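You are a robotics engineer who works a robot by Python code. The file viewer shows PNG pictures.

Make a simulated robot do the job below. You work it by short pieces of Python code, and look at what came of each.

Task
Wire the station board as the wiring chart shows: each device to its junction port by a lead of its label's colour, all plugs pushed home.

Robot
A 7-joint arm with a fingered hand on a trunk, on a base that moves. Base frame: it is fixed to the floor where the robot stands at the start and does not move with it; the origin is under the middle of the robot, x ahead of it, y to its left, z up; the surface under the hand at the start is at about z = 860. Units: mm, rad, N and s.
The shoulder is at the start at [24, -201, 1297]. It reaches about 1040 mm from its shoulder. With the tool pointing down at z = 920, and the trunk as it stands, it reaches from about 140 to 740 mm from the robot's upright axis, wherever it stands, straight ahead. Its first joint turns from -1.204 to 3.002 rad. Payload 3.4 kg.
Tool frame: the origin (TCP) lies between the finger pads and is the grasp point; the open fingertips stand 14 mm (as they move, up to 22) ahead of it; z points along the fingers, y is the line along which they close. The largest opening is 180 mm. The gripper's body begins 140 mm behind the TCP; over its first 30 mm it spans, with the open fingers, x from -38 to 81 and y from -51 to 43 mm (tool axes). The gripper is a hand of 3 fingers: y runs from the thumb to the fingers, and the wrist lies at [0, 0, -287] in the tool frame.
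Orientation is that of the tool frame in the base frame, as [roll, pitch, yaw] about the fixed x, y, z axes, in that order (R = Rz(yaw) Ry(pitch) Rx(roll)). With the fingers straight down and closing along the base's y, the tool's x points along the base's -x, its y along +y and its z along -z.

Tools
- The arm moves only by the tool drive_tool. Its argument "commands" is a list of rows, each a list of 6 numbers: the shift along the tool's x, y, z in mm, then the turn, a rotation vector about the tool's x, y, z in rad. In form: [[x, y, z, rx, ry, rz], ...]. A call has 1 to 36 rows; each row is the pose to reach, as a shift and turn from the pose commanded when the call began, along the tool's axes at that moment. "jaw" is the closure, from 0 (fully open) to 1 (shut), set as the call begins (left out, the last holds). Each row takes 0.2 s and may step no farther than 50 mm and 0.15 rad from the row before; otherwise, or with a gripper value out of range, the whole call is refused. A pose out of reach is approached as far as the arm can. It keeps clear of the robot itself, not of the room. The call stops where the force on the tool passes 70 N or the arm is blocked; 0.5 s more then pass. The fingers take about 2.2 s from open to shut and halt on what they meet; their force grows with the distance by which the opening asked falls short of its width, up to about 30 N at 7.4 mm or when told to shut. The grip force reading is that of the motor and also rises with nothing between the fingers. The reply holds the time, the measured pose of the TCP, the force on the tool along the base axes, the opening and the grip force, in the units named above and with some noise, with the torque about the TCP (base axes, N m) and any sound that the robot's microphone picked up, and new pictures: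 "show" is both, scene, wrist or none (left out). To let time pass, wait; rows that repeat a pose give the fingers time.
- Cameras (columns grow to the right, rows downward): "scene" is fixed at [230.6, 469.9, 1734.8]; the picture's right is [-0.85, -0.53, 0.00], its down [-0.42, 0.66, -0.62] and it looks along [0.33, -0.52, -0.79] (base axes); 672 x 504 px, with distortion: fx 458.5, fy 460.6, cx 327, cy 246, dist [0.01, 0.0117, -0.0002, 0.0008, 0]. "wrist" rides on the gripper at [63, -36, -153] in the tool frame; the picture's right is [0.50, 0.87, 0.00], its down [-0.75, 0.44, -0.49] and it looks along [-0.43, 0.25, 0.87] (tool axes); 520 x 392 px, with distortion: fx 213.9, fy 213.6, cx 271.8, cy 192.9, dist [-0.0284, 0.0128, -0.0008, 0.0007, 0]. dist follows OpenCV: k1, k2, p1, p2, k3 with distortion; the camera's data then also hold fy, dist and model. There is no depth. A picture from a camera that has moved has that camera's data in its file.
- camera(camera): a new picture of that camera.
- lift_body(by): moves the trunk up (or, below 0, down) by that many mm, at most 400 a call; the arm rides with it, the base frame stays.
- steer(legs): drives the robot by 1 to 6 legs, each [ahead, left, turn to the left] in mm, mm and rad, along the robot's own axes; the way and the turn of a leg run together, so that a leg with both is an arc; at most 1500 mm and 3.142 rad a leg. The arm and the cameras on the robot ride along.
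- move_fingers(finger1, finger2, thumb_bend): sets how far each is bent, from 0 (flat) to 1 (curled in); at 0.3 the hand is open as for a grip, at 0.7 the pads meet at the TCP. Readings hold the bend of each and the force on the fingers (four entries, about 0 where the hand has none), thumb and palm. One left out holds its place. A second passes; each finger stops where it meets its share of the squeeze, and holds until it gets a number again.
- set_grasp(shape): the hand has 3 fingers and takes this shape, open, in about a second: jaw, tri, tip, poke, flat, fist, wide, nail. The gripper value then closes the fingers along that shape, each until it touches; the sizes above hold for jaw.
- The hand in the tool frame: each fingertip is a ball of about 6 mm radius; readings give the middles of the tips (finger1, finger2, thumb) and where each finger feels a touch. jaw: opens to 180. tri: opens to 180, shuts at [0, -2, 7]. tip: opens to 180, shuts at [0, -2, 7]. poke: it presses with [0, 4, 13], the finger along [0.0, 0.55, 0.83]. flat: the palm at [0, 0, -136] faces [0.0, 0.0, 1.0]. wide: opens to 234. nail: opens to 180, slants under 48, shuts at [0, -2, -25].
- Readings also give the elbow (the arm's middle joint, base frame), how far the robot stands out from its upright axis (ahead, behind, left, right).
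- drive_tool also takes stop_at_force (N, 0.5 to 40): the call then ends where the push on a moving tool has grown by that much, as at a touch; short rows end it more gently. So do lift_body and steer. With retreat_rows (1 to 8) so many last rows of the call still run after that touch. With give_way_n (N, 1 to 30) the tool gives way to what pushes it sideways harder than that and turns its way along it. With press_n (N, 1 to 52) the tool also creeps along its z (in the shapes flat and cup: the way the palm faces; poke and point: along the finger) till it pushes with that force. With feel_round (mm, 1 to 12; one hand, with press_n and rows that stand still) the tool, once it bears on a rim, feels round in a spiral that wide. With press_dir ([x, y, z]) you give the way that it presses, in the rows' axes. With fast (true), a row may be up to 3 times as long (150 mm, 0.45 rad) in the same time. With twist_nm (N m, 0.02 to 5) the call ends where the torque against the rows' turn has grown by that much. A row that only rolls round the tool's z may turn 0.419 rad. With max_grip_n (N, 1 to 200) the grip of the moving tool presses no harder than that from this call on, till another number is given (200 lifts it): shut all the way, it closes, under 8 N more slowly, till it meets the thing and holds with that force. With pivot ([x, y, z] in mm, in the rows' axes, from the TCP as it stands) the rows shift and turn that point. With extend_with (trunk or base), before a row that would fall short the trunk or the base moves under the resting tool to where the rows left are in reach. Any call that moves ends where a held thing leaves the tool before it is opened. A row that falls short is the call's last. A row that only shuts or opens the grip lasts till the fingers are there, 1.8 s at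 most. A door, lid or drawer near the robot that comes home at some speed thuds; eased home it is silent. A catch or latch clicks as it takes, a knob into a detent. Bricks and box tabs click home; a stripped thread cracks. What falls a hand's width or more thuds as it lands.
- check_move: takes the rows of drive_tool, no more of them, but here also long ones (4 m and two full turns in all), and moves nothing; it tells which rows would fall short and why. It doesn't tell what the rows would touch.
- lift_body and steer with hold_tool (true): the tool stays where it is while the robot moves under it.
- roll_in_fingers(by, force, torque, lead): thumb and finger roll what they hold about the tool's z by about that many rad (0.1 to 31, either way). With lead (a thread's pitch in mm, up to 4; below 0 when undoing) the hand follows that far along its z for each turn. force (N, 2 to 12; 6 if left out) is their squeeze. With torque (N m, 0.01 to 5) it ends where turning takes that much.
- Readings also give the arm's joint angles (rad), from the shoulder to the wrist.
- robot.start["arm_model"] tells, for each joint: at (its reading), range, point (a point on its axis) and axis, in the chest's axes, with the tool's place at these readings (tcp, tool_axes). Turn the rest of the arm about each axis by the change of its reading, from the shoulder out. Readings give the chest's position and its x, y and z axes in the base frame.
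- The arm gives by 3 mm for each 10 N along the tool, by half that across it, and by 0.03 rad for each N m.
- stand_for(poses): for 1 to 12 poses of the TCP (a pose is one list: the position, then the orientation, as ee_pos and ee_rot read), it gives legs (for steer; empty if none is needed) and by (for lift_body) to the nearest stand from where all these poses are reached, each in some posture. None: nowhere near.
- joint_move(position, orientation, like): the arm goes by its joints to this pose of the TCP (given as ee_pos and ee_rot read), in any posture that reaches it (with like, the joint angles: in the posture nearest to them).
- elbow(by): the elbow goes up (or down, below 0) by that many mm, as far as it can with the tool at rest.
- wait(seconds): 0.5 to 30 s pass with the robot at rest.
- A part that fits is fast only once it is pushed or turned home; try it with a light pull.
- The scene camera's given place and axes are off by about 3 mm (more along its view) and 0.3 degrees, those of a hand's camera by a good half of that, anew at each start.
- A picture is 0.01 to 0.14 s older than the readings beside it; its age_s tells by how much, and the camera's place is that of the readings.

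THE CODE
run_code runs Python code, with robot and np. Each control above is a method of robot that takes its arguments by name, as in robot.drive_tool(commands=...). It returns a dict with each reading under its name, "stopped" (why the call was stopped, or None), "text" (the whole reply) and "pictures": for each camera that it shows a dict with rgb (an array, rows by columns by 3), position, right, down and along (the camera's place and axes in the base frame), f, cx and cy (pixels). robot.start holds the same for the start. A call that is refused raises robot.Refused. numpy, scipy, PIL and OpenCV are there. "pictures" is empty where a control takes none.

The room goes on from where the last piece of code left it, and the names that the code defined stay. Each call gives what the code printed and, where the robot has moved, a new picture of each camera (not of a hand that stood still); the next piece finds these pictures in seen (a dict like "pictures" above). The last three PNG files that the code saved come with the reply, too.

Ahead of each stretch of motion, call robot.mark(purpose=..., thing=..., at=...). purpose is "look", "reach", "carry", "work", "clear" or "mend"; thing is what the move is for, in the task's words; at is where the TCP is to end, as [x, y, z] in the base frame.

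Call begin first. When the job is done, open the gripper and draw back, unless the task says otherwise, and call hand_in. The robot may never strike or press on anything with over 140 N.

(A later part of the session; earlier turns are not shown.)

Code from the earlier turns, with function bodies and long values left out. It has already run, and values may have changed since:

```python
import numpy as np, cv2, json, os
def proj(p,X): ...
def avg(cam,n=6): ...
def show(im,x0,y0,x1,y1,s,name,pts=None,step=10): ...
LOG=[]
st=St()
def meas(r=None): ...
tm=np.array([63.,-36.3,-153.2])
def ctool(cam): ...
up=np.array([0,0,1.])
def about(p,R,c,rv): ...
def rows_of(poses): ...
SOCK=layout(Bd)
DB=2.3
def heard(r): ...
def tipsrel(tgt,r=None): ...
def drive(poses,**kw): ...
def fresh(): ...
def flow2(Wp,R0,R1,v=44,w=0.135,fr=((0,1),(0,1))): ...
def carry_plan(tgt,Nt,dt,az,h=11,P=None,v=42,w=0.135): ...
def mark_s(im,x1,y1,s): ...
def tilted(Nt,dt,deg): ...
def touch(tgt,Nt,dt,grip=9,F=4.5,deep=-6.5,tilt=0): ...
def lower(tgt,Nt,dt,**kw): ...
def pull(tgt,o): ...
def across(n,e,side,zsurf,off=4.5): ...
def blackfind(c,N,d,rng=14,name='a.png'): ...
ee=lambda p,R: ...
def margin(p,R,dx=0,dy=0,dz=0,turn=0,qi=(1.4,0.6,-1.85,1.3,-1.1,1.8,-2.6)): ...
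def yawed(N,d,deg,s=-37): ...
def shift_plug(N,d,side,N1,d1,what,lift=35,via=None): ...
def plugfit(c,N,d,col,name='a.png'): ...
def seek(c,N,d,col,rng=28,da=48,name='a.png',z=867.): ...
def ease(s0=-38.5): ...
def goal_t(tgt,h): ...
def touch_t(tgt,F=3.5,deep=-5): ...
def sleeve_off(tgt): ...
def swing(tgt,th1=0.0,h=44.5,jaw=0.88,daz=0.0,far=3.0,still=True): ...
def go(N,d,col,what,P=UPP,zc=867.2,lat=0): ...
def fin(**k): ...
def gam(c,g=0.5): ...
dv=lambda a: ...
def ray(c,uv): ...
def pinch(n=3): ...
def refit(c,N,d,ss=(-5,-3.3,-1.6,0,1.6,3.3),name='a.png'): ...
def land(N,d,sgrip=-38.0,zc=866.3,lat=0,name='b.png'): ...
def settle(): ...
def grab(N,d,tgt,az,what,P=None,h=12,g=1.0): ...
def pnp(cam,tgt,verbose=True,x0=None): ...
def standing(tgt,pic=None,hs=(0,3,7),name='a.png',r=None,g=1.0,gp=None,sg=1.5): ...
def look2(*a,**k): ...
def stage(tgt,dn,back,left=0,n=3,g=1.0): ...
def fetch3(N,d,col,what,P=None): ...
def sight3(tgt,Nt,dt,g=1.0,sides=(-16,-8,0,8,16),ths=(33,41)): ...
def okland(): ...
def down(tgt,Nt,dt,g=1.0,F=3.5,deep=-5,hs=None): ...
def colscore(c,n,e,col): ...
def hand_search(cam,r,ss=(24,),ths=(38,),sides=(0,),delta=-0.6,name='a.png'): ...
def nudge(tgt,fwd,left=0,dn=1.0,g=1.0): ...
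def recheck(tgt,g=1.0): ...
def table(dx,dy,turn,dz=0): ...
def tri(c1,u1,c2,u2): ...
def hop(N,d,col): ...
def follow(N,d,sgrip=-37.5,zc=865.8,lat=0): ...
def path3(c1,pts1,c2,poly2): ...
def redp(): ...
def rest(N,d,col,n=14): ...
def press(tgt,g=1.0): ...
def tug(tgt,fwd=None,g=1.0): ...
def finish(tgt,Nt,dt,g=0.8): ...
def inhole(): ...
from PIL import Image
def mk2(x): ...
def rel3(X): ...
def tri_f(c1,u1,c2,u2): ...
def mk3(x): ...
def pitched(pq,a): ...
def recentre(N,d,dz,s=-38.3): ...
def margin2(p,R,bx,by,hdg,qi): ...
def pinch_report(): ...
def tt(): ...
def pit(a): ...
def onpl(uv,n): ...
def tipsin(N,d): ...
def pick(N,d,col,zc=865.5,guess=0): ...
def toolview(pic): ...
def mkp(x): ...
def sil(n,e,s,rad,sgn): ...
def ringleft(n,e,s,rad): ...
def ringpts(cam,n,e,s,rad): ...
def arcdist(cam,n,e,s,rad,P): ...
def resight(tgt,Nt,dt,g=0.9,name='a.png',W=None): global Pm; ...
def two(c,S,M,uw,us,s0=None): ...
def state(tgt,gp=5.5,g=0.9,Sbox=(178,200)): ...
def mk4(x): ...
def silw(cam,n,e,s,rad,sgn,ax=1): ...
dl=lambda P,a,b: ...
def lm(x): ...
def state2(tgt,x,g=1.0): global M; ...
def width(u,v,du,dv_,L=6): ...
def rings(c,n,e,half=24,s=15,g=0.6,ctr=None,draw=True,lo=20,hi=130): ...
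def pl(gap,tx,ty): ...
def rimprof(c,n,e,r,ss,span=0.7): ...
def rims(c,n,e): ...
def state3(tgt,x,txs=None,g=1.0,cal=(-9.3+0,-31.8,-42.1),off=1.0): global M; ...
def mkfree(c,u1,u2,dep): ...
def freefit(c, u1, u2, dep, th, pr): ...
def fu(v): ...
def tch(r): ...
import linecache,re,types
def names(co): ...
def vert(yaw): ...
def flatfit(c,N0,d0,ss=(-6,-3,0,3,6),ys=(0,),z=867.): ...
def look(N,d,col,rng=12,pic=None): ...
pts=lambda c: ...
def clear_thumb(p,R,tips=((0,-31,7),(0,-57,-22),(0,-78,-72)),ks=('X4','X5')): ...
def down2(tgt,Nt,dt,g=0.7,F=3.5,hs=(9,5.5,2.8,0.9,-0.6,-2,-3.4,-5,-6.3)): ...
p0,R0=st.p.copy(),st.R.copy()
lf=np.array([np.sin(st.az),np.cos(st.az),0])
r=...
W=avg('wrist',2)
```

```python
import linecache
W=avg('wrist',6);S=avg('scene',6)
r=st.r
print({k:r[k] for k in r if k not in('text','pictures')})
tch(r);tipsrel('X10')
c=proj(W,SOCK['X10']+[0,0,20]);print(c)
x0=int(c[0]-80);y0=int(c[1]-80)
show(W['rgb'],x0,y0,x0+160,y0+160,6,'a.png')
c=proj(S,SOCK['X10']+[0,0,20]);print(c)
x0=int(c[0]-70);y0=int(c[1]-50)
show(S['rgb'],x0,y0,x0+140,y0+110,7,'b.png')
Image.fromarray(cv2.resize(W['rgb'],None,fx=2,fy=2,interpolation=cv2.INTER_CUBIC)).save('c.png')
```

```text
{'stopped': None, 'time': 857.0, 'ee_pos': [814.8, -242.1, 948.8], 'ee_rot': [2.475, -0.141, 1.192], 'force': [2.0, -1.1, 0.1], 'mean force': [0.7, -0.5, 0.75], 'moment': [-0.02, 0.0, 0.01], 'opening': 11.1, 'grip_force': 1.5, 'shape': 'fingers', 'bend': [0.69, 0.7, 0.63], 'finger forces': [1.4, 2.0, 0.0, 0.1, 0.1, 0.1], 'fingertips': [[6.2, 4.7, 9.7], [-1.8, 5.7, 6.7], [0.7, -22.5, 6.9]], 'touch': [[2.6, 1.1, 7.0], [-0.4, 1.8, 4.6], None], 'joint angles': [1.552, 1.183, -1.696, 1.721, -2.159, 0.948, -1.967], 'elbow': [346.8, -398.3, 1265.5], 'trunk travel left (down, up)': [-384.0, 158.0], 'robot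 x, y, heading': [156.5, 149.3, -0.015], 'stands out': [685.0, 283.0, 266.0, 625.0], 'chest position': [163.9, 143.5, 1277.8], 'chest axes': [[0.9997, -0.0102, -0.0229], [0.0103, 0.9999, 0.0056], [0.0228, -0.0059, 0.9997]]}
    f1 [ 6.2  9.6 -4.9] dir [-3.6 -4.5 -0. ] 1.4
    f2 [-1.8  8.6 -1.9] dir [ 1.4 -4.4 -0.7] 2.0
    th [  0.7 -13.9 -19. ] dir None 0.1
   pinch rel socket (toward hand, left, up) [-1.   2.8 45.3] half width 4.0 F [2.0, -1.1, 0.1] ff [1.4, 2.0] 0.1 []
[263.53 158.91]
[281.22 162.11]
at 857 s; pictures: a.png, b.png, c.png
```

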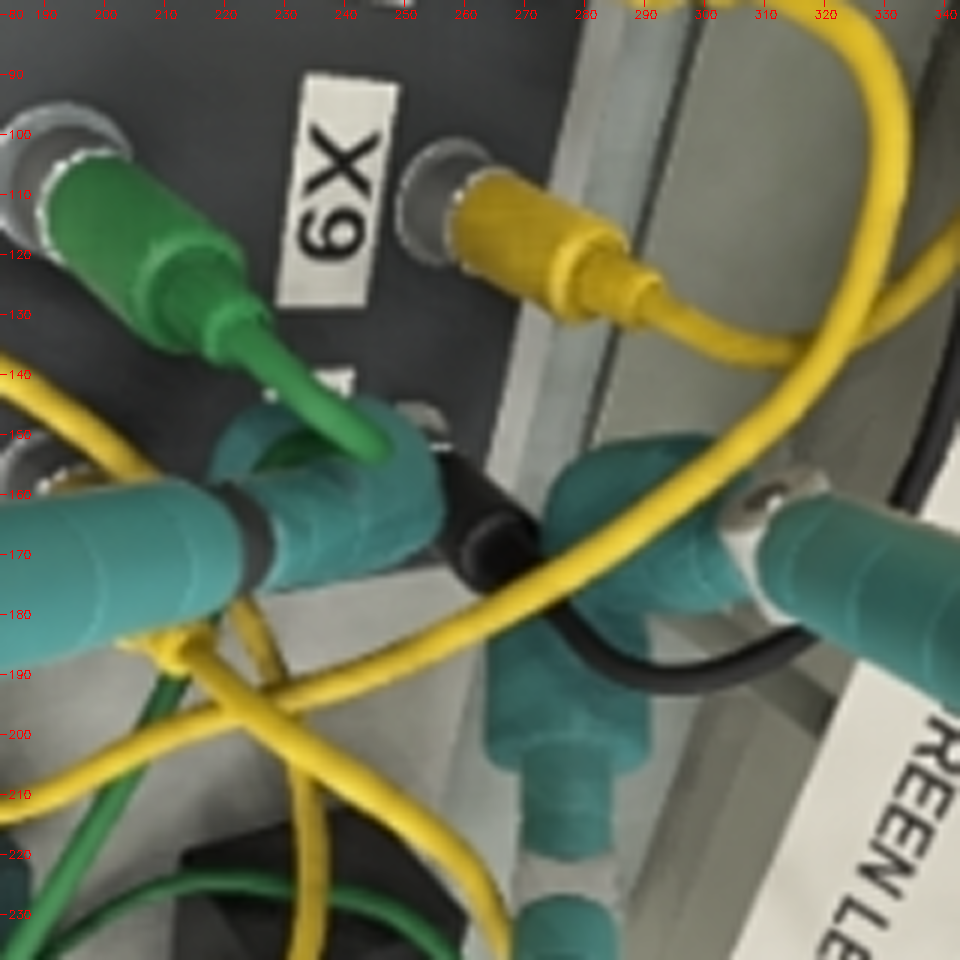

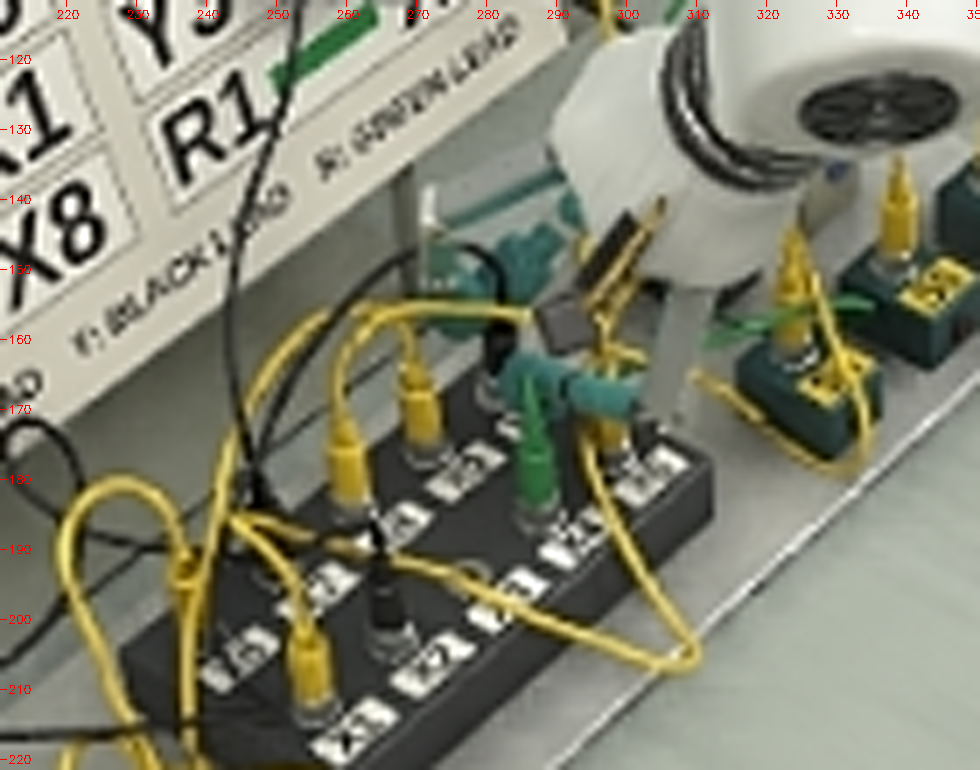

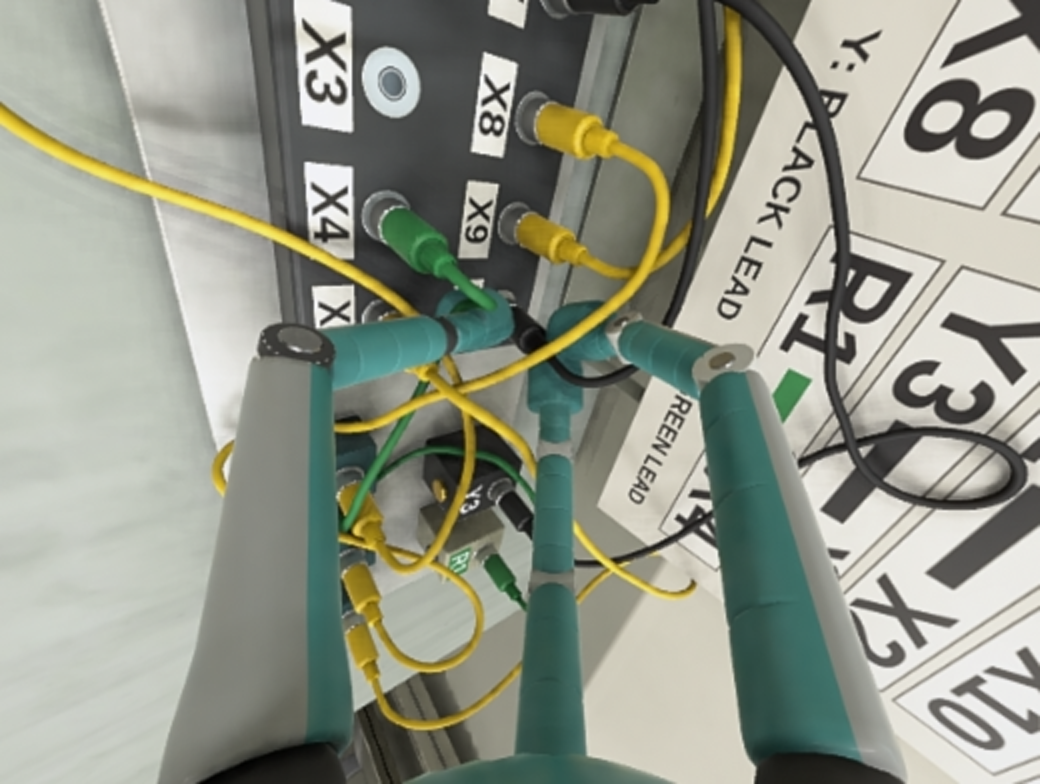

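```python
s6=SOCK['S6'];print(s6)
for i,L in enumerate(LOG):
    p=np.array(L['ee_pos'])
    if np.linalg.norm(p[:2]-s6[:2])<25 and p[2]-s6[2]<62:
        print(i,L['time'],(p-s6).round(1),L['ee_rot'],'F',L['force'],'ff',L.get('finger forces'),L.get('bend'),L['fingertips'],L.get('touch'),heard(L) if 'text' in L else '')
```

```text
[ 730.25 -456.47  894.84]
262 577.4 [-10.7  -1.3  49.4] [2.287, -0.031, 1.628] F [0.3, -0.5, 3.0] ff [3.4, 3.3, 0.0, 0.0, 0.0, 0.0] [0.69, 0.68, 0.63] [[8.0, 3.7, 6.8], [-8.2, 4.8, 8.3], [-0.6, -22.7, 6.8]] [[3.9, 4.8, 8.1], [-4.2, 5.1, 6.6], None] []
263 578.6 [-11.4  -2.1  42. ] [2.282, -0.031, 1.627] F [0.3, -1.0, 6.2] ff [2.2, 4.7, 0.0, 0.1, 0.1, 0.0] [0.68, 0.68, 0.63] [[9.3, 6.4, 6.9], [-8.9, 5.3, 6.5], [-0.6, -22.7, 6.8]] [[4.6, 5.4, 9.0], [-6.3, 3.3, 10.5], None] []
264 580.0 [-13.5  -1.6  31.3] [2.288, -0.032, 1.628] F [-0.8, -0.9, 0.1] ff [0.8, 0.5, 0.0, 0.1, 0.1, 0.0] [0.67, 0.69, 0.63] [[10.9, 6.7, 8.0], [-8.8, 0.1, 7.7], [-0.6, -22.7, 6.8]] [[6.0, 8.0, 10.0], [-5.3, 2.1, 14.2], None] []
265 580.9 [-13.   -1.9  31.1] [2.288, -0.032, 1.628] F [0.2, 0.0, 0.4] ff [0.0, 0.1, 0.0, 0.0, 0.0, 0.0] [0.65, 0.65, 0.63] [[14.6, 8.4, 6.7], [-15.7, 7.9, 7.0], [-0.6, -22.7, 6.8]] None []
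266 582.0 [-8.5 -0.6 47.9] [2.288, -0.032, 1.628] F [1.3, -0.1, -0.4] ff [0.0, 0.0, 0.0, 0.0, 0.0, 0.0] [0.65, 0.65, 0.63] [[14.6, 8.4, 6.7], [-15.2, 9.0, 7.3], [-0.6, -22.7, 6.8]] None []
267 582.6 [-4.8  0.4 48.6] [2.288, -0.032, 1.628] F [0.3, -0.8, -0.3] ff [0.0, 0.0, 0.0, 0.0, 0.0, 0.0] [0.65, 0.65, 0.63] [[14.6, 8.4, 6.7], [-15.2, 9.0, 7.3], [-0.6, -22.7, 6.8]] None []
268 583.9 [-4.3  0.1 48.8] [2.288, -0.032, 1.629] F [0.2, 0.0, 1.9] ff [3.5, 3.5, 0.1, 0.1, 0.0, 0.0] [0.69, 0.69, 0.63] [[7.7, 3.7, 7.8], [-8.1, 4.0, 8.4], [-0.6, -22.7, 6.8]] [[4.1, 3.4, 6.6], [-4.5, 3.5, 8.1], None] []
269 584.9 [-9.3 -2.4 42.4] [2.287, -0.03, 1.626] F [1.4, -0.2, 2.1] ff [3.0, 3.2, 0.0, 0.0, 0.1, 0.0] [0.69, 0.69, 0.63] [[7.6, 5.2, 6.5], [-6.8, 5.0, 6.8], [-0.6, -22.7, 6.8]] [[4.2, 3.0, 6.1], [-3.4, 2.6, 6.8], None] []
270 586.4 [-7.9  0.8 37.8] [2.281, -0.032, 1.626] F [0.4, 1.3, 8.0] ff [3.0, 4.3, 0.0, 0.1, 0.0, 0.0] [0.67, 0.69, 0.63] [[10.5, 8.6, 7.9], [-6.2, 9.3, 7.4], [-0.6, -22.7, 6.8]] [[6.6, 4.5, 9.3], [-3.9, 5.8, 7.4], None] []
271 587.6 [-12.6  -3.6  28.9] [2.289, -0.032, 1.627] F [1.2, -0.4, 1.2] ff [1.4, 1.6, 0.0, 0.0, 0.0, 0.1] [0.65, 0.68, 0.63] [[14.2, 6.4, 9.1], [-9.2, 6.0, 7.2], [-0.6, -22.7, 6.8]] [[9.2, 5.7, 7.5], [-4.3, 5.9, 7.2], None] []
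272 588.8 [-12.3  -3.3  29.9] [2.289, -0.032, 1.629] F [0.2, 0.1, 0.3] ff [0.0, 0.0, 0.0, 0.0, 0.1, 0.1] [0.64, 0.65, 0.63] [[17.1, 9.2, 8.3], [-15.9, 7.9, 6.9], [-0.6, -22.7, 6.8]] None []
273 589.8 [-10.5  -0.9  47.2] [2.288, -0.031, 1.629] F [0.8, -0.7, 0.4] ff [0.0, 0.0, 0.0, 0.0, 0.0, 0.1] [0.64, 0.65, 0.63] [[17.5, 10.2, 7.8], [-15.9, 7.9, 6.9], [-0.6, -22.7, 6.8]] None []
274 591.0 [-10.4  -1.1  47.5] [2.288, -0.031, 1.629] F [1.3, -0.2, 1.9] ff [3.7, 3.3, 0.1, 0.1, 0.0, 0.0] [0.69, 0.69, 0.63] [[7.4, 4.2, 8.0], [-8.0, 4.2, 8.0], [-0.6, -22.7, 6.8]] [[3.3, 2.7, 6.2], [-3.3, 1.7, 7.1], None] []
275 592.1 [-10.1  -1.2  46.7] [2.289, -0.031, 1.627] F [1.8, 0.3, 2.1] ff [0.0, 0.1, 0.0, 0.0, 1.1, 0.0] [0.71, 0.71, 0.63] [[3.2, 4.4, 5.4], [-2.9, 3.8, 5.9], [-0.6, -22.7, 6.8]] [None, None, [0.4, -17.9, 10.4]] []
276 593.3 [-10.9  -1.2  46.8] [2.289, -0.031, 1.628] F [-0.4, 0.1, 0.4] ff [0.0, 0.1, 0.0, 0.0, 0.0, 0.0] [0.67, 0.67, 0.63] [[10.5, 6.4, 6.7], [-12.5, 6.8, 6.9], [-0.6, -22.7, 6.8]] None []
277 594.9 [-9.3 -2.4 47.8] [2.524, -0.032, 1.629] F [0.3, -0.3, 0.6] ff [0.1, 0.1, 0.0, 0.0, 0.1, 0.0] [0.67, 0.67, 0.63] [[10.9, 6.7, 8.4], [-11.7, 6.8, 7.5], [-0.6, -22.7, 6.8]] None []
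278 596.0 [-9.7 -1.6 48.4] [2.522, -0.031, 1.626] F [0.5, -0.8, 0.6] ff [3.6, 3.7, 0.0, 0.0, 0.0, 0.0] [0.69, 0.69, 0.63] [[8.3, 3.1, 7.6], [-8.2, 3.1, 7.3], [-0.6, -22.7, 6.8]] [[4.0, 2.2, 4.9], [-3.1, 1.6, 7.0], None] []
279 597.2 [-9.5 -2.3 43.2] [2.52, -0.033, 1.63] F [-0.3, 0.0, 7.1] ff [2.6, 4.1, 0.0, 0.0, 0.1, 0.0] [0.68, 0.68, 0.63] [[9.5, 6.2, 7.1], [-9.4, 5.1, 8.9], [-0.6, -22.7, 6.8]] [[5.1, 3.3, 10.1], [-5.6, 4.3, 10.9], None] []
280 598.1 [-9.5 -1.8 42.9] [2.52, -0.03, 1.628] F [-0.3, -1.1, 5.8] ff [1.1, 5.5, 0.1, 0.0, 0.1, 0.0] [0.67, 0.7, 0.63] [[10.3, 7.5, 7.9], [-6.5, 3.4, 7.1], [-0.6, -22.7, 6.8]] [[7.2, 4.0, 8.5], [-3.9, 2.2, 9.2], None] []
281 599.0 [-8.5 -0.3 44.5] [2.517, -0.029, 1.629] F [3.8, 0.3, 7.1] ff [8.2, 3.8, 0.0, 0.1, 0.0, 0.0] [0.69, 0.69, 0.63] [[8.5, 1.7, 7.8], [-7.3, 2.2, 9.2], [-0.6, -22.7, 6.8]] [[5.2, -0.9, 9.3], [-4.1, 0.2, 8.8], None] []
282 600.3 [-8.8 -0.7 45.7] [2.519, -0.029, 1.629] F [3.5, -0.5, 7.8] ff [4.8, 7.3, 0.1, 0.1, 4.0, 0.0] [0.69, 0.69, 0.65] [[7.2, 2.5, 6.7], [-7.0, 4.3, 8.9], [0.3, -14.5, 6.8]] [[4.9, 0.0, 9.0], [-4.5, 1.0, 9.1], [-0.8, -12.2, 8.9]] []
283 601.5 [-6.7  0.4 42.7] [2.519, -0.029, 1.629] F [-1.4, -1.0, 12.1] ff [6.7, 7.6, 0.0, 0.1, 6.4, 0.0] [0.7, 0.69, 0.67] [[5.5, 4.9, 8.3], [-8.8, 4.2, 6.7], [0.2, -15.2, 7.7]] [[3.5, 1.6, 9.2], [-7.5, 1.1, 8.7], [0.5, -10.4, 9.6]] []
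284 602.7 [-5.5 -0.1 39.8] [2.518, -0.031, 1.627] F [1.6, -0.8, 11.5] ff [6.0, 8.3, 0.0, 0.0, 7.2, 0.1] [0.68, 0.69, 0.67] [[8.8, 3.8, 7.9], [-6.2, 6.1, 9.0], [-0.5, -13.7, 8.2]] [[6.6, 0.6, 8.9], [-3.7, 2.7, 10.0], [0.0, -11.4, 10.1]] ['heard: snap']
285 604.0 [-5.8 -0.5 40.2] [2.53, -0.031, 1.625] F [-1.6, -2.5, 0.5] ff [1.8, 3.5, 0.0, 0.0, 3.4, 0.0] [0.67, 0.69, 0.67] [[9.3, 7.0, 8.6], [-4.9, 7.3, 9.4], [0.4, -11.1, 7.0]] [[5.0, 5.8, 6.4], [-2.0, 4.7, 7.4], [1.0, -8.4, 10.3]] []
286 605.9 [-5.2 -0.4 49.5] [2.527, -0.031, 1.627] F [0.5, -0.1, 0.7] ff [3.5, 1.3, 0.0, 0.0, 4.8, 0.0] [0.69, 0.71, 0.66] [[9.6, 1.6, 7.4], [1.7, 8.5, 6.4], [-0.4, -11.5, 5.9]] [[4.9, 0.7, 7.3], [0.9, 1.9, 8.1], [-1.5, -11.8, 12.1]] []
287 607.7 [-4.  -0.3 47.3] [2.527, -0.031, 1.625] F [-0.1, -0.3, -0.6] ff [0.0, 0.1, 0.0, 0.0, 0.0, 0.1] [0.65, 0.65, 0.63] [[16.0, 7.9, 7.4], [-15.7, 8.6, 8.3], [0.2, -22.2, 7.1]] None []
at 857 s; pictures: none, as the robot has not moved
```

```python
robot.mark(purpose='mend',thing='three-finger hold on the black plug in X10',at=[float(v) for v in st.p+[5,-1,-3]])
r=fin(thumb_bend=0.66);tch(r);st.o=tipsrel('X10')
def view(name='a.png',box=(220,125,310,200),g=0.6,n=3):
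    W=avg('wrist',n);st.W=W;Image.fromarray(show(np.uint8(gam(W,g)['rgb']),*box,12,None)).save(name)
view()
S=avg('scene',4);show(np.uint8(gam(S,0.7)['rgb']),255,135,310,185,16,'b.png');
```

```text
858.4 [0.7, 0.7, 0.66] [2.8, 2.5] [[5.0, 3.2, 7.6], [-2.0, 6.3, 7.2]] [[0.4, 1.9, 6.3], [-0.8, 3.7, 4.9], [-0.5, -12.0, 10.0]] z [945.1 946.3] Fz 0.25
    f1 [ 5.   7.1 -4.2] dir [-4.6 -1.8  0.3] 2.8
    f2 [-2.   9.4 -2. ] dir [ 1.2 -3.5  0.3] 2.5
    th [ -0.4  -7.4 -16.2] dir [-0.1  3.8  1. ] 1.3
   pinch rel socket (toward hand, left, up) [ 1.8  3.2 45.1] half width 3.5 F [1.8, -0.4, 0.2] ff [2.8, 2.5] 1.3 []
at 858 s; pictures: scene, wrist, a.png, b.png
```

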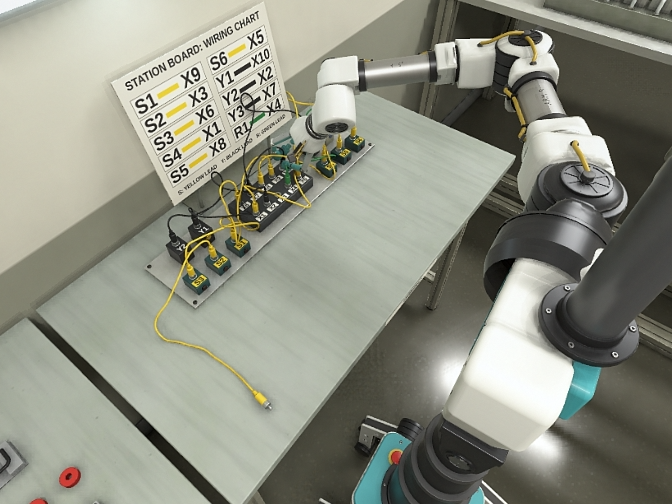

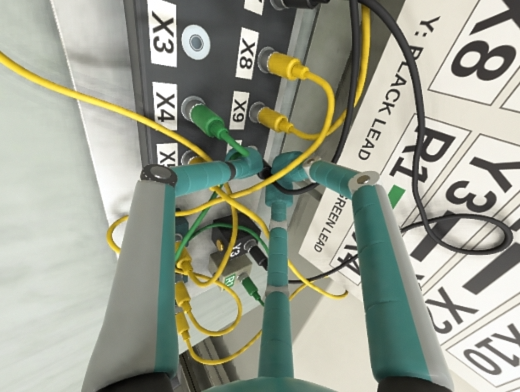

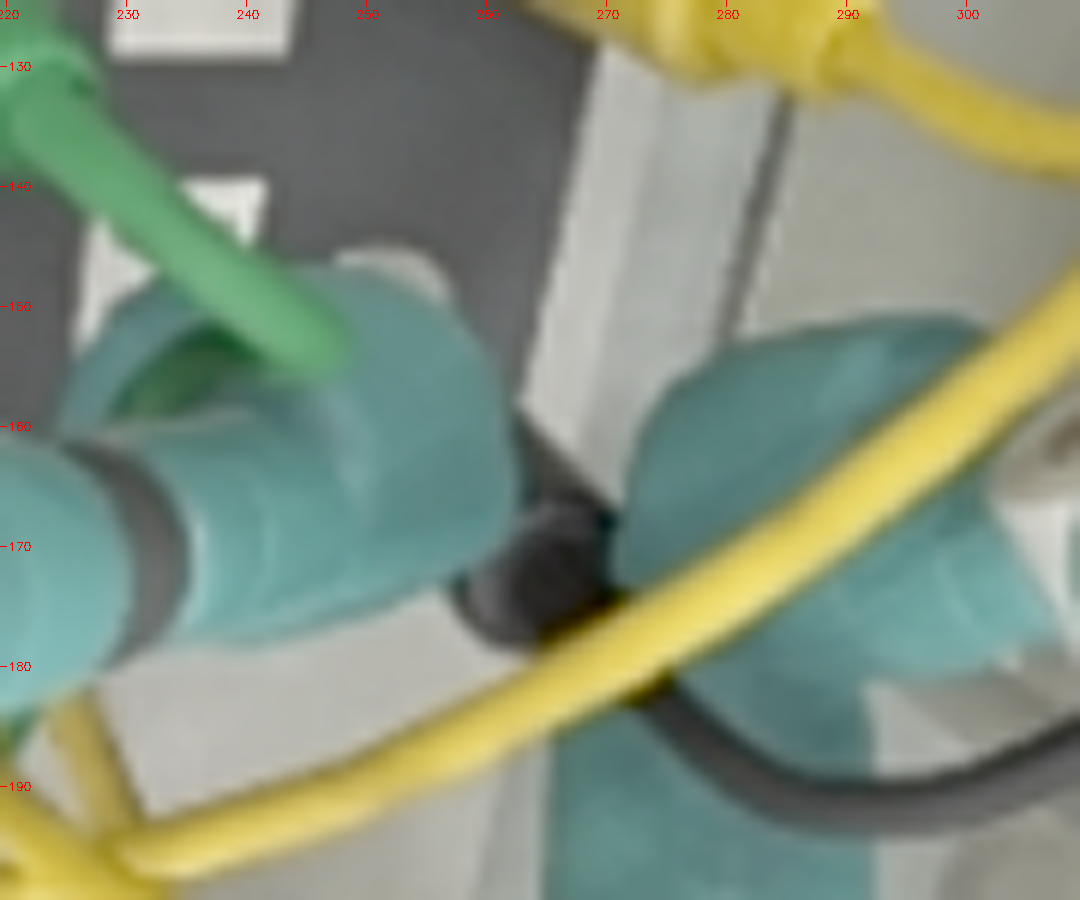

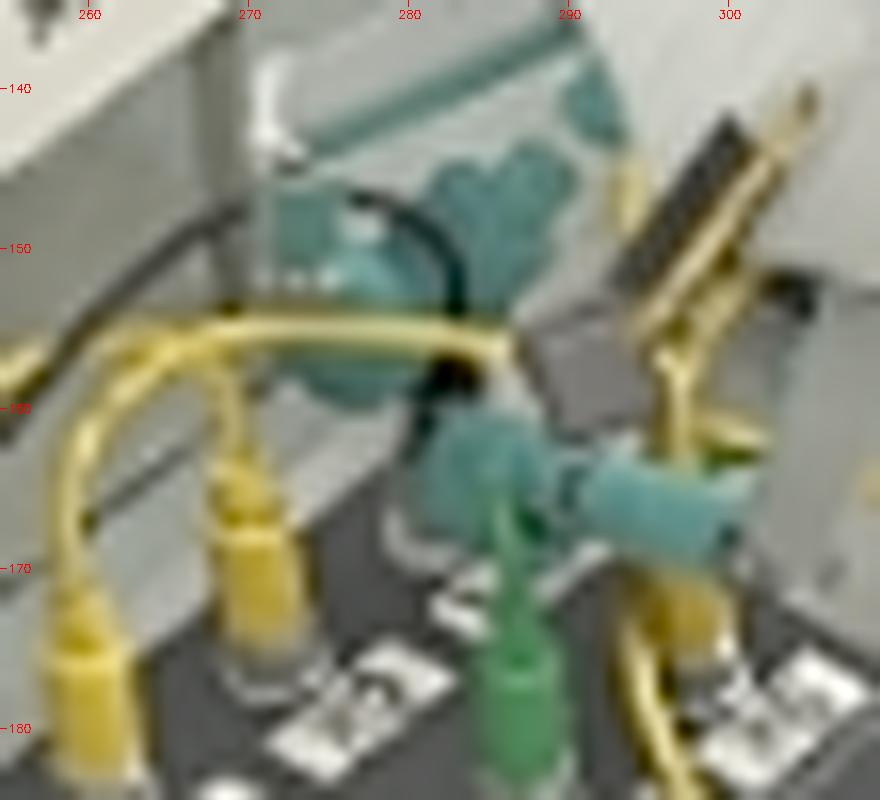

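```python
def tri3(tgt,r=None):
    r=r or st.r;p,R=meas(r);hd=np.array([-np.cos(st.az),np.sin(st.az),0]);B=np.array([hd,np.cross(up,-hd),up]).T;out=[]
    for k in range(3):
        T=np.array(r['fingertips'][k]);t=(r.get('touch') or [None]*3)[k]
        q=(p+st.dp+R@(T+(T-tm)/np.linalg.norm(T-tm)*DB)-SOCK[tgt])@B;q0=(p+R@T-SOCK[tgt])@B
        d=((np.array(t)-T)@R.T@B).round(1) if t else None
        print('   ',['f1','f2','th'][k],q.round(1),'raw',q0.round(1),'dir',d,r['finger forces'][[0,1,4][k]]);out.append(q)
    print('    F(hand,left,up)',(np.array(r['force'])@B).round(1),r['bend'],heard(r));return np.array(out)
tri3('X10');print(st.dp,st.p,meas()[0])
fresh();gp,sl=standing('X10',hs=(6,),g=0.7,gp=6,sg=2.0)
c=st.cam;p,R=ctool(c);print(p-meas()[0])
az0=st.az;st.az=0;dp0=st.dp;st.dp=np.zeros(3)
for i in (282,283,284): tri3('S6',LOG[i])
st.az=az0;st.dp=dp0
```

```text
f1 [ 2.2  7.  44.4] raw [ 4.6  6.  46.2] dir [ 2.6 -4.2 -0.4] 2.8
    f2 [ 1.4 -0.6 45.7] raw [ 3.8 -1.6 47.4] dir [3.2 1.8 0.4] 2.5
    th [17.   6.1 31.3] raw [19.2  5.1 33.2] dir [-3.6 -0.9  1. ] 1.3
    F(hand,left,up) [-1.8 -0.   0.2] [0.7, 0.7, 0.66] []
[ 1.2   1.75 -0.29] [ 812.63 -240.72  948.  ] [ 813.2 -240.8  948.3]
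pnp [ 0.39  0.67 -0.3   1.25 -0.45  3.35] {'X3': 0.02} TCP shift [ 0.74  1.12 -0.37]
score 11 gap 6.0 rms 0.29 sleeve (toward hand, left, up) [-0.5 -0.6 42. ]
[ 0.74  1.12 -0.37]
    f1 [ 1.7  6.3 40.4] raw [ 3.3  6.9 41.9] dir [ 0.6 -2.2 -3.4] 4.8
    f2 [-1.9 -7.8 39.3] raw [-0.2 -7.1 40.7] dir [ 2.7  2.4 -2. ] 7.3
    th [15.2 -1.2 30.1] raw [16.7 -0.5 31.7] dir [-3.2 -0.9 -0.4] 4.0
    F(hand,left,up) [-3.5 -0.5  7.8] [0.69, 0.69, 0.65] []
    f1 [-3.4  5.9 37.5] raw [-1.7  6.5 38.9] dir [ 2.  -2.  -2.7] 6.7
    f2 [-2.7 -8.7 38. ] raw [-1.1 -7.9 39.4] dir [ 1.4  1.3 -3.4] 7.6
    th [13.1 -0.1 26. ] raw [14.6  0.5 27.6] dir [-5.   0.6  1.3] 6.4
    F(hand,left,up) [ 1.4 -1.  12.1] [0.7, 0.69, 0.67] []
    f1 [-3.3  8.6 34.4] raw [-1.6  9.2 35.8] dir [ 1.9 -2.2 -2.7] 6.0
    f2 [-6.7 -6.4 34.4] raw [-5.  -5.6 35.8] dir [ 2.3  2.5 -2.7] 8.3
    th [10.3 -1.2 23.5] raw [11.9 -0.5 25.1] dir [-2.9  0.7 -0.2] 7.2
    F(hand,left,up) [-1.6 -0.8 11.5] [0.68, 0.69, 0.67] ['heard: snap']
at 858 s; pictures: a.png
```

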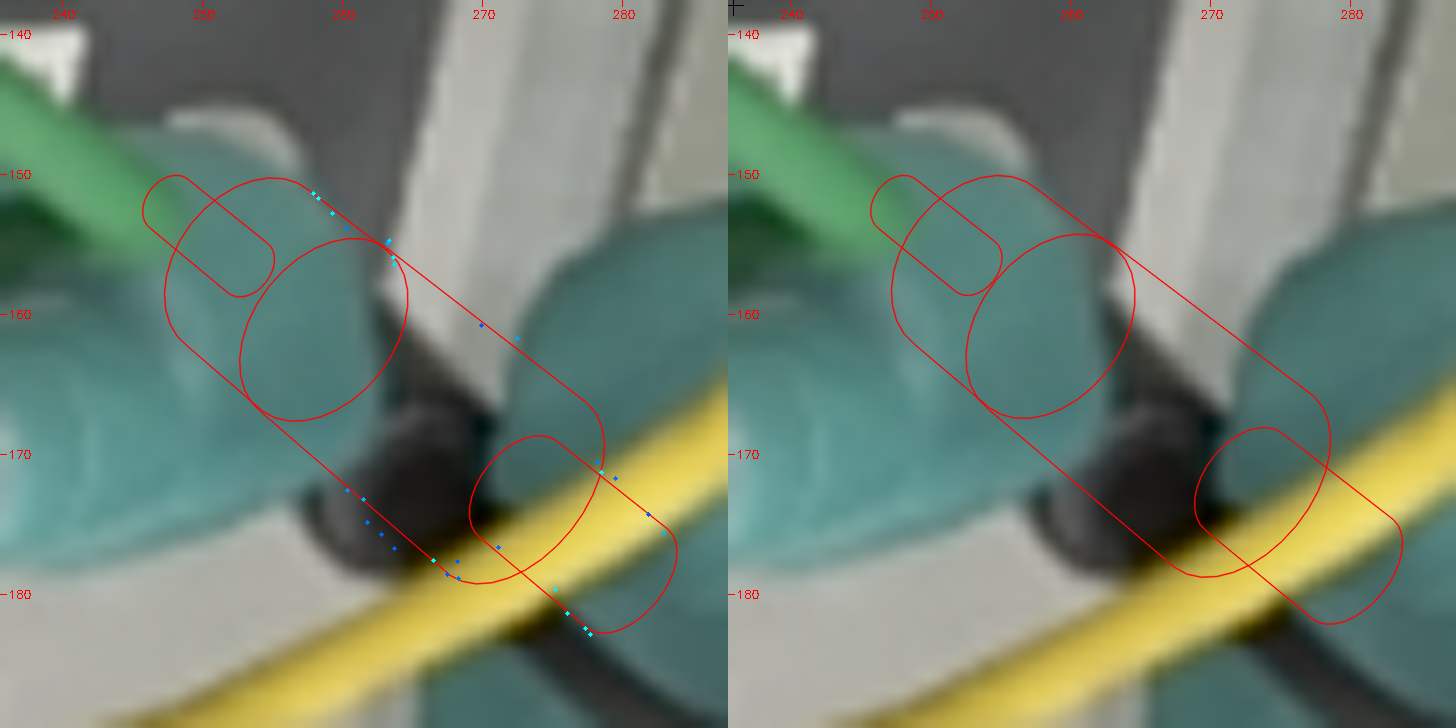

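```python
st.dp=np.array([0.9,1.3,-0.3])
hd=np.array([-np.cos(st.az),np.sin(st.az),0]);lf=np.cross(up,-hd)
p0,R0=st.p.copy(),st.R.copy();print('tool x',R0[:,0].round(3),'z',R0[:,2].round(3),'x.lf',R0[:,0]@lf,'x.hd',R0[:,0]@hd)
Pf=p0+R0@np.array([1.5,4.7,7.4])
from scipy.spatial.transform import Rotation as Ro
for a in (0,0.07,0.14):
    Q=Ro.from_rotvec(hd*a).as_matrix();R1=Q@R0;p1=Pf+Q@(p0-Pf)-hd*8.5-lf*1.5-up*10
    print(a,R1[:,0].round(3),Ro.from_matrix(R1).as_euler('xyz').round(3))
    print(clear_thumb(p1,R1,st.r['fingertips'],['X4','X5','X9']))
    print(robot.check_move(commands=rows_of([(p1,R1)]))['text'])
```

```text
tool x [0.37 0.92 0.14] z [ 0.61 -0.12 -0.78] x.lf 0.9726659282286179 x.hd -0.1848550640342365
0 [0.37 0.92 0.14] [ 2.48 -0.14  1.19]
[57.5, 45.4, 36.1]
every row is in reach
fingertips at the last pose, as now bent (base frame): [[830.0, -242.0, 935.0], [830.0, -250.0, 937.0], [816.0, -240.0, 922.0]]
0.07 [0.37 0.93 0.07] [ 2.47 -0.07  1.19]
[58.0, 45.3, 36.2]
every row is in reach
fingertips at the last pose, as now bent (base frame): [[830.0, -242.0, 935.0], [830.0, -250.0, 937.0], [815.0, -241.0, 922.0]]
0.14 [0.37 0.93 0.  ] [ 2.46 -0.    1.19]
[58.6, 45.1, 36.2]
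every row is in reach
fingertips at the last pose, as now bent (base frame): [[830.0, -242.0, 935.0], [830.0, -250.0, 937.0], [815.0, -242.0, 922.0]]
at 858 s; pictures: scene, wrist
```

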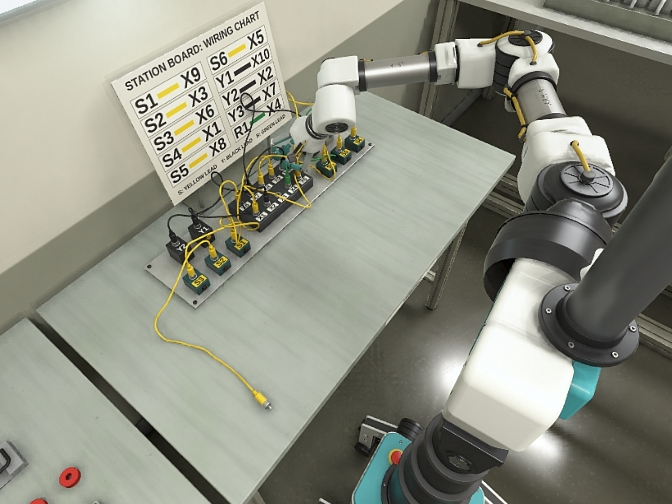

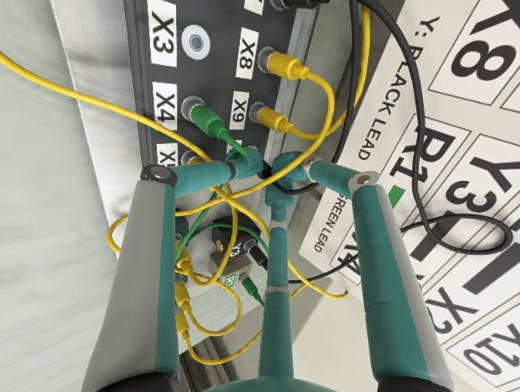

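```python
TH=((0,-15.6,7),(0,-46,-16),(0,-70,-66))
print(clear_thumb(p0,R0,TH,['X4','X5','X9']))
for nm,ax in (('hd',hd),('z',-R0[:,2])):
  for a in (0,0.07,0.14):
    p1,R1=about(p0,R0,Pf,ax*a);p1=p1-hd*8.5-lf*1.5-up*10
    print(nm,a,R1[:,0].round(3),R1[:,2].round(3),clear_thumb(p1,R1,TH,['X4','X5','X9']),clear_thumb(p1,R1,ks=['X4','X5','X9']))
```

```text
[22.1, 16.8, 38.6]
hd 0 [0.37 0.92 0.14] [ 0.61 -0.12 -0.78] [22.6, 16.6, 37.0] [21.4, 17.4, 38.3]
hd 0.07 [0.37 0.93 0.07] [ 0.6  -0.18 -0.78] [23.1, 15.9, 37.9] [22.5, 16.3, 39.6]
hd 0.14 [0.37 0.93 0.  ] [ 0.59 -0.23 -0.77] [23.6, 15.1, 38.7] [23.5, 15.1, 41.0]
z 0 [0.37 0.92 0.14] [ 0.61 -0.12 -0.78] [22.6, 16.6, 37.0] [21.4, 17.4, 38.3]
z 0.07 [0.32 0.94 0.1 ] [ 0.61 -0.12 -0.78] [26.6, 12.9, 38.4] [25.7, 13.5, 40.6]
z 0.14 [0.27 0.96 0.05] [ 0.61 -0.12 -0.78] [30.4, 9.2, 39.8] [30.0, 9.6, 42.9]
at 858 s; pictures: none, as the robot has not moved
```

```python
robot.mark(purpose='work',thing='press the black plug home in X10',at=[float(v) for v in p0-hd*9-lf*1.5-up*15])
r=drive([(p0-hd*7*f-lf*1.4*f-up*4*g_,R0) for f,g_ in ((.25,.4),(.55,.65),(.82,.85),(1,1))],max_grip_n=17,show='wrist');print(r['time'],r['stopped'],r['ee_pos'],r['fingertips'])
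q=tri3('X10');view()
S=avg('scene',4);show(np.uint8(gam(S,0.7)['rgb']),255,135,310,185,16,'b.png');
```

```text
859.9 None [820.4, -243.6, 945.0] [[5.6, 3.7, 9.1], [0.7, 8.7, 7.9], [0.0, -16.4, 6.9]]
    f1 [-6.7  5.6 40.3] raw [-4.4  5.  42.1] dir [ 1.5 -1.8 -1.4] 4.9
    f2 [-8.8 -0.4 43.7] raw [-6.6 -0.9 45.4] dir None 0.0
    th [11.1  4.9 28.8] raw [13.2  4.3 30.7] dir [-4.2 -1.8 -0.1] 1.8
    F(hand,left,up) [-0.1  0.8  2. ] [0.69, 0.71, 0.65] []
at 860 s; pictures: scene, wrist, a.png, b.png
```

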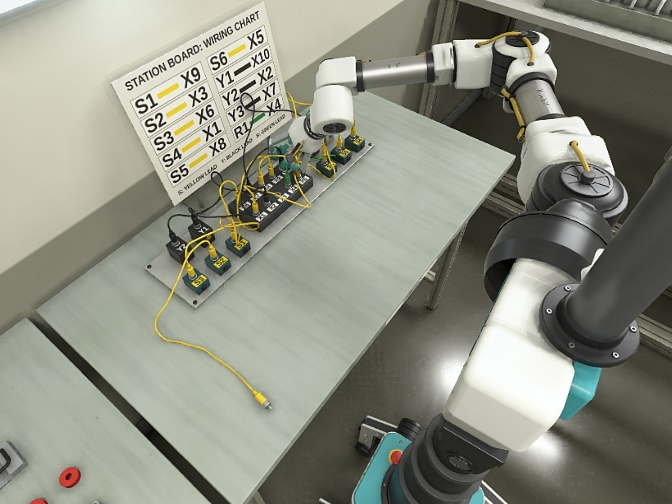

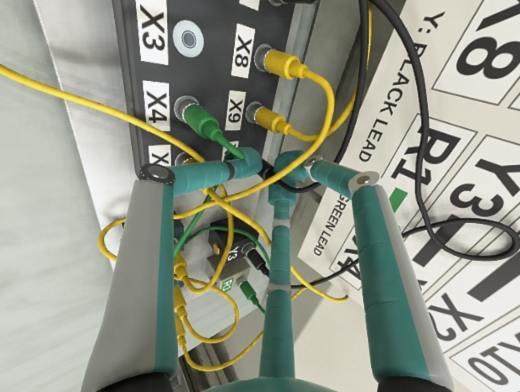

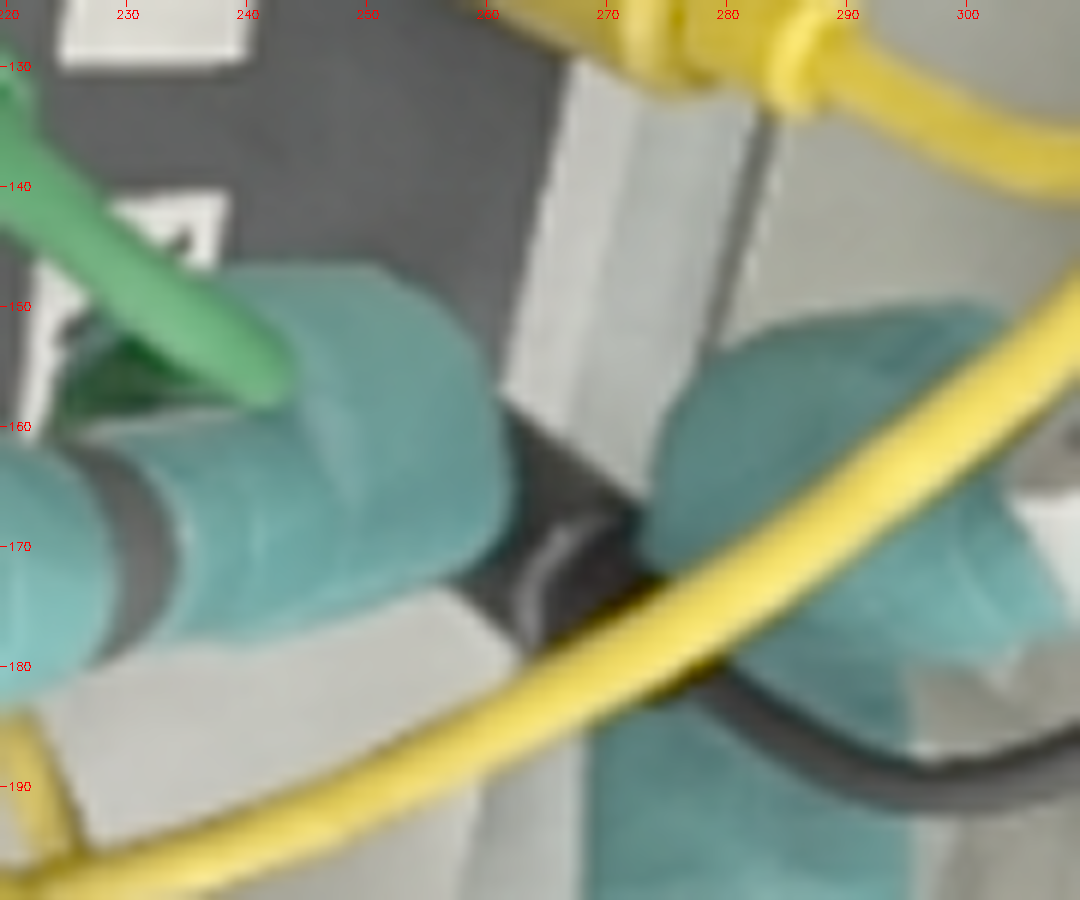

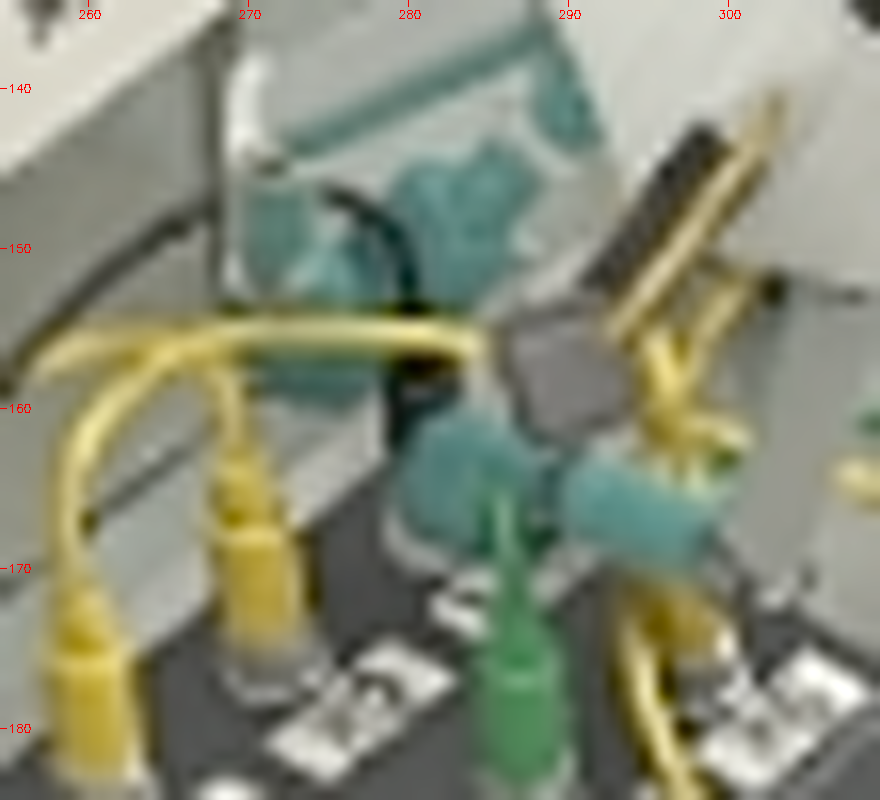

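```python
r=fin(finger2=0.682);q=tri3('X10');view()
S=avg('scene',4);show(np.uint8(gam(S,0.7)['rgb']),255,135,310,185,16,'b.png');
```

```text
860.8 [0.71, 0.66, 0.66] [2.9, 2.8] [[1.2, 4.5, 6.7], [-12.7, 5.6, 7.8]] [[-2.3, -0.1, 7.9], [-11.1, 2.0, 8.4], [-2.3, -10.6, 8.9]] z [942.5 940.3] Fz 2.6
    f1 [-5.1  1.  41.9] raw [-2.9  0.4 43.6] dir [ 3.4 -2.3 -4.2] 2.9
    f2 [ -4.  -12.9  39.7] raw [ -1.9 -13.3  41.4] dir [ 2.1  2.4 -2.4] 2.8
    th [ 9.1  3.8 29.8] raw [11.1  3.3 31.7] dir [-3.3 -2.7  0.5] 3.1
    F(hand,left,up) [-0.7  1.   2.7] [0.71, 0.66, 0.66] []
at 861 s; pictures: scene, wrist, a.png, b.png
```

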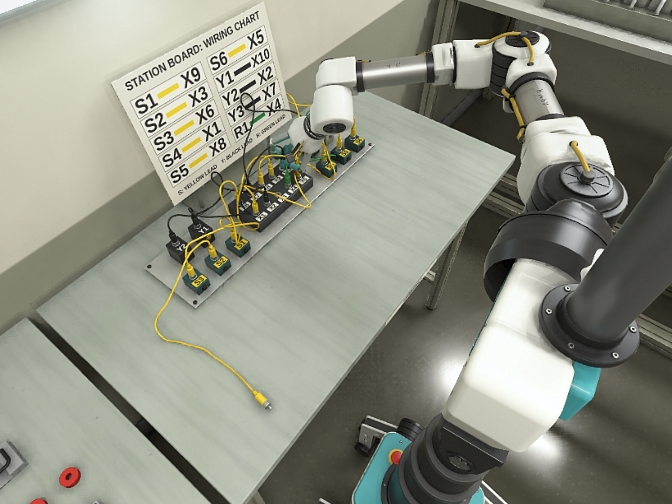

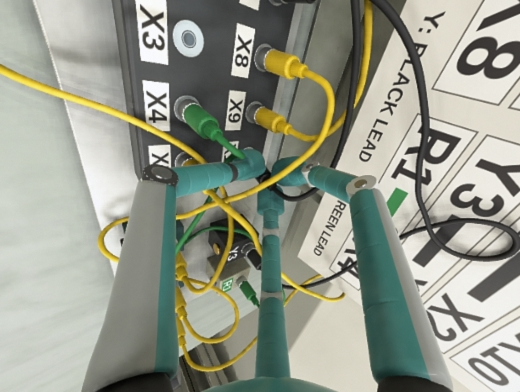

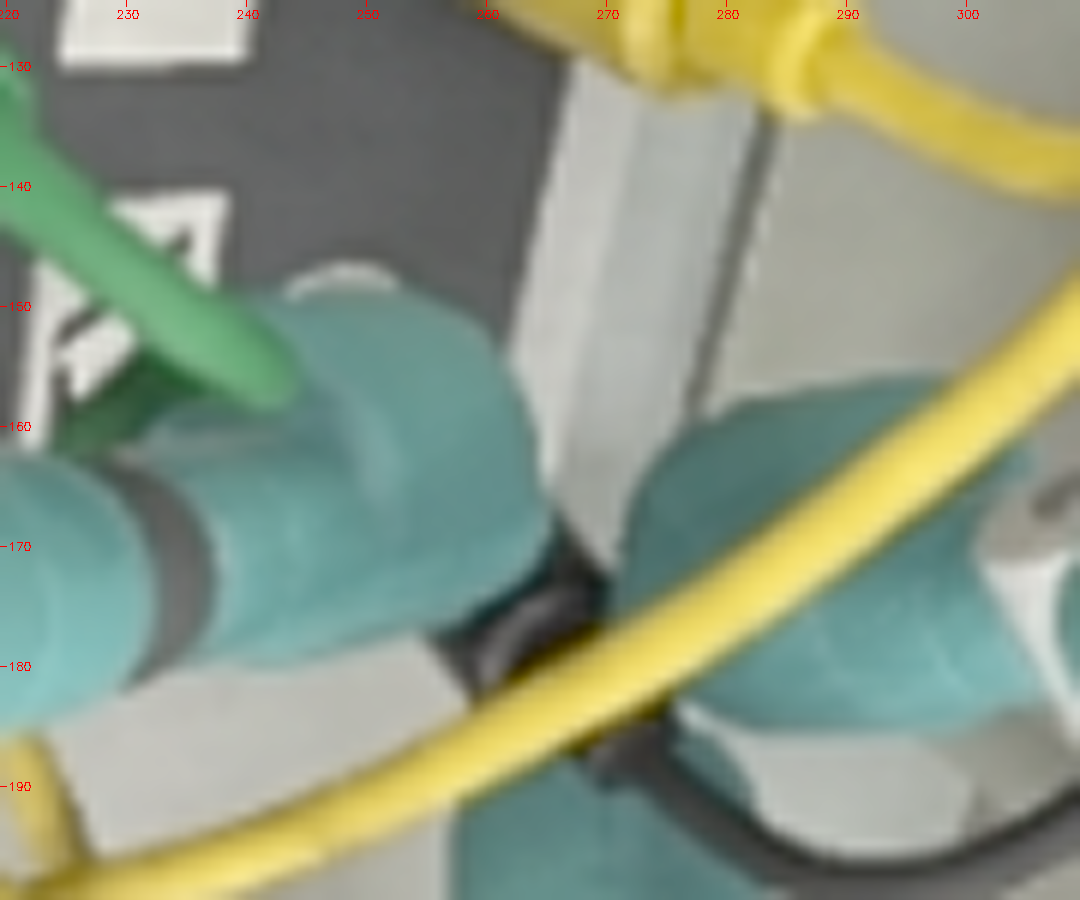

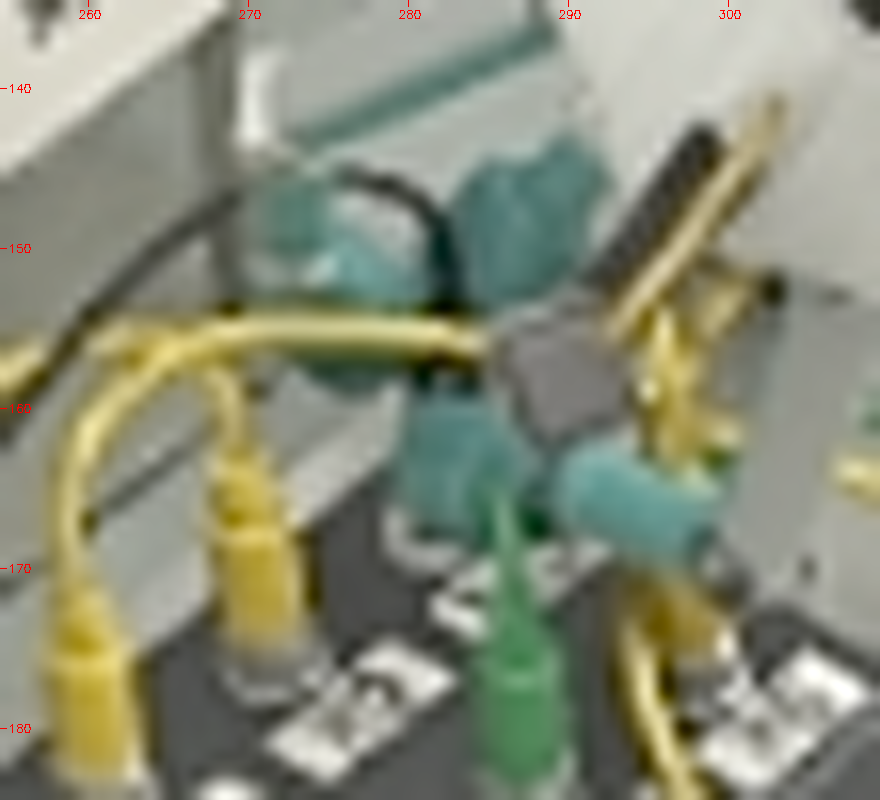

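```python
r=fin(finger2=0.716);q=tri3('X10');view()
S=avg('scene',4);show(np.uint8(gam(S,0.7)['rgb']),255,135,310,185,16,'b.png');
```

```text
862.2 [0.71, 0.7, 0.65] [4.7, 3.7] [[3.1, 3.3, 7.9], [-5.5, 6.1, 6.4]] [[-0.3, 0.7, 7.9], [-4.1, 3.5, 5.8], [-1.8, -12.4, 8.2]] z [941.3 943. ] Fz 3.23
    f1 [-5.2  3.1 40.7] raw [-3.   2.5 42.4] dir [ 2.6 -2.7 -2.1] 4.7
    f2 [-4.7 -6.  42.4] raw [-2.6 -6.5 44.1] dir [ 2.1  2.  -0.9] 3.7
    th [10.7  3.9 29.1] raw [12.7  3.4 31. ] dir [-3.1 -1.9  0.8] 3.1
    F(hand,left,up) [-0.2  0.2  1.7] [0.71, 0.7, 0.65] []
at 862 s; pictures: scene, wrist, a.png, b.png
```

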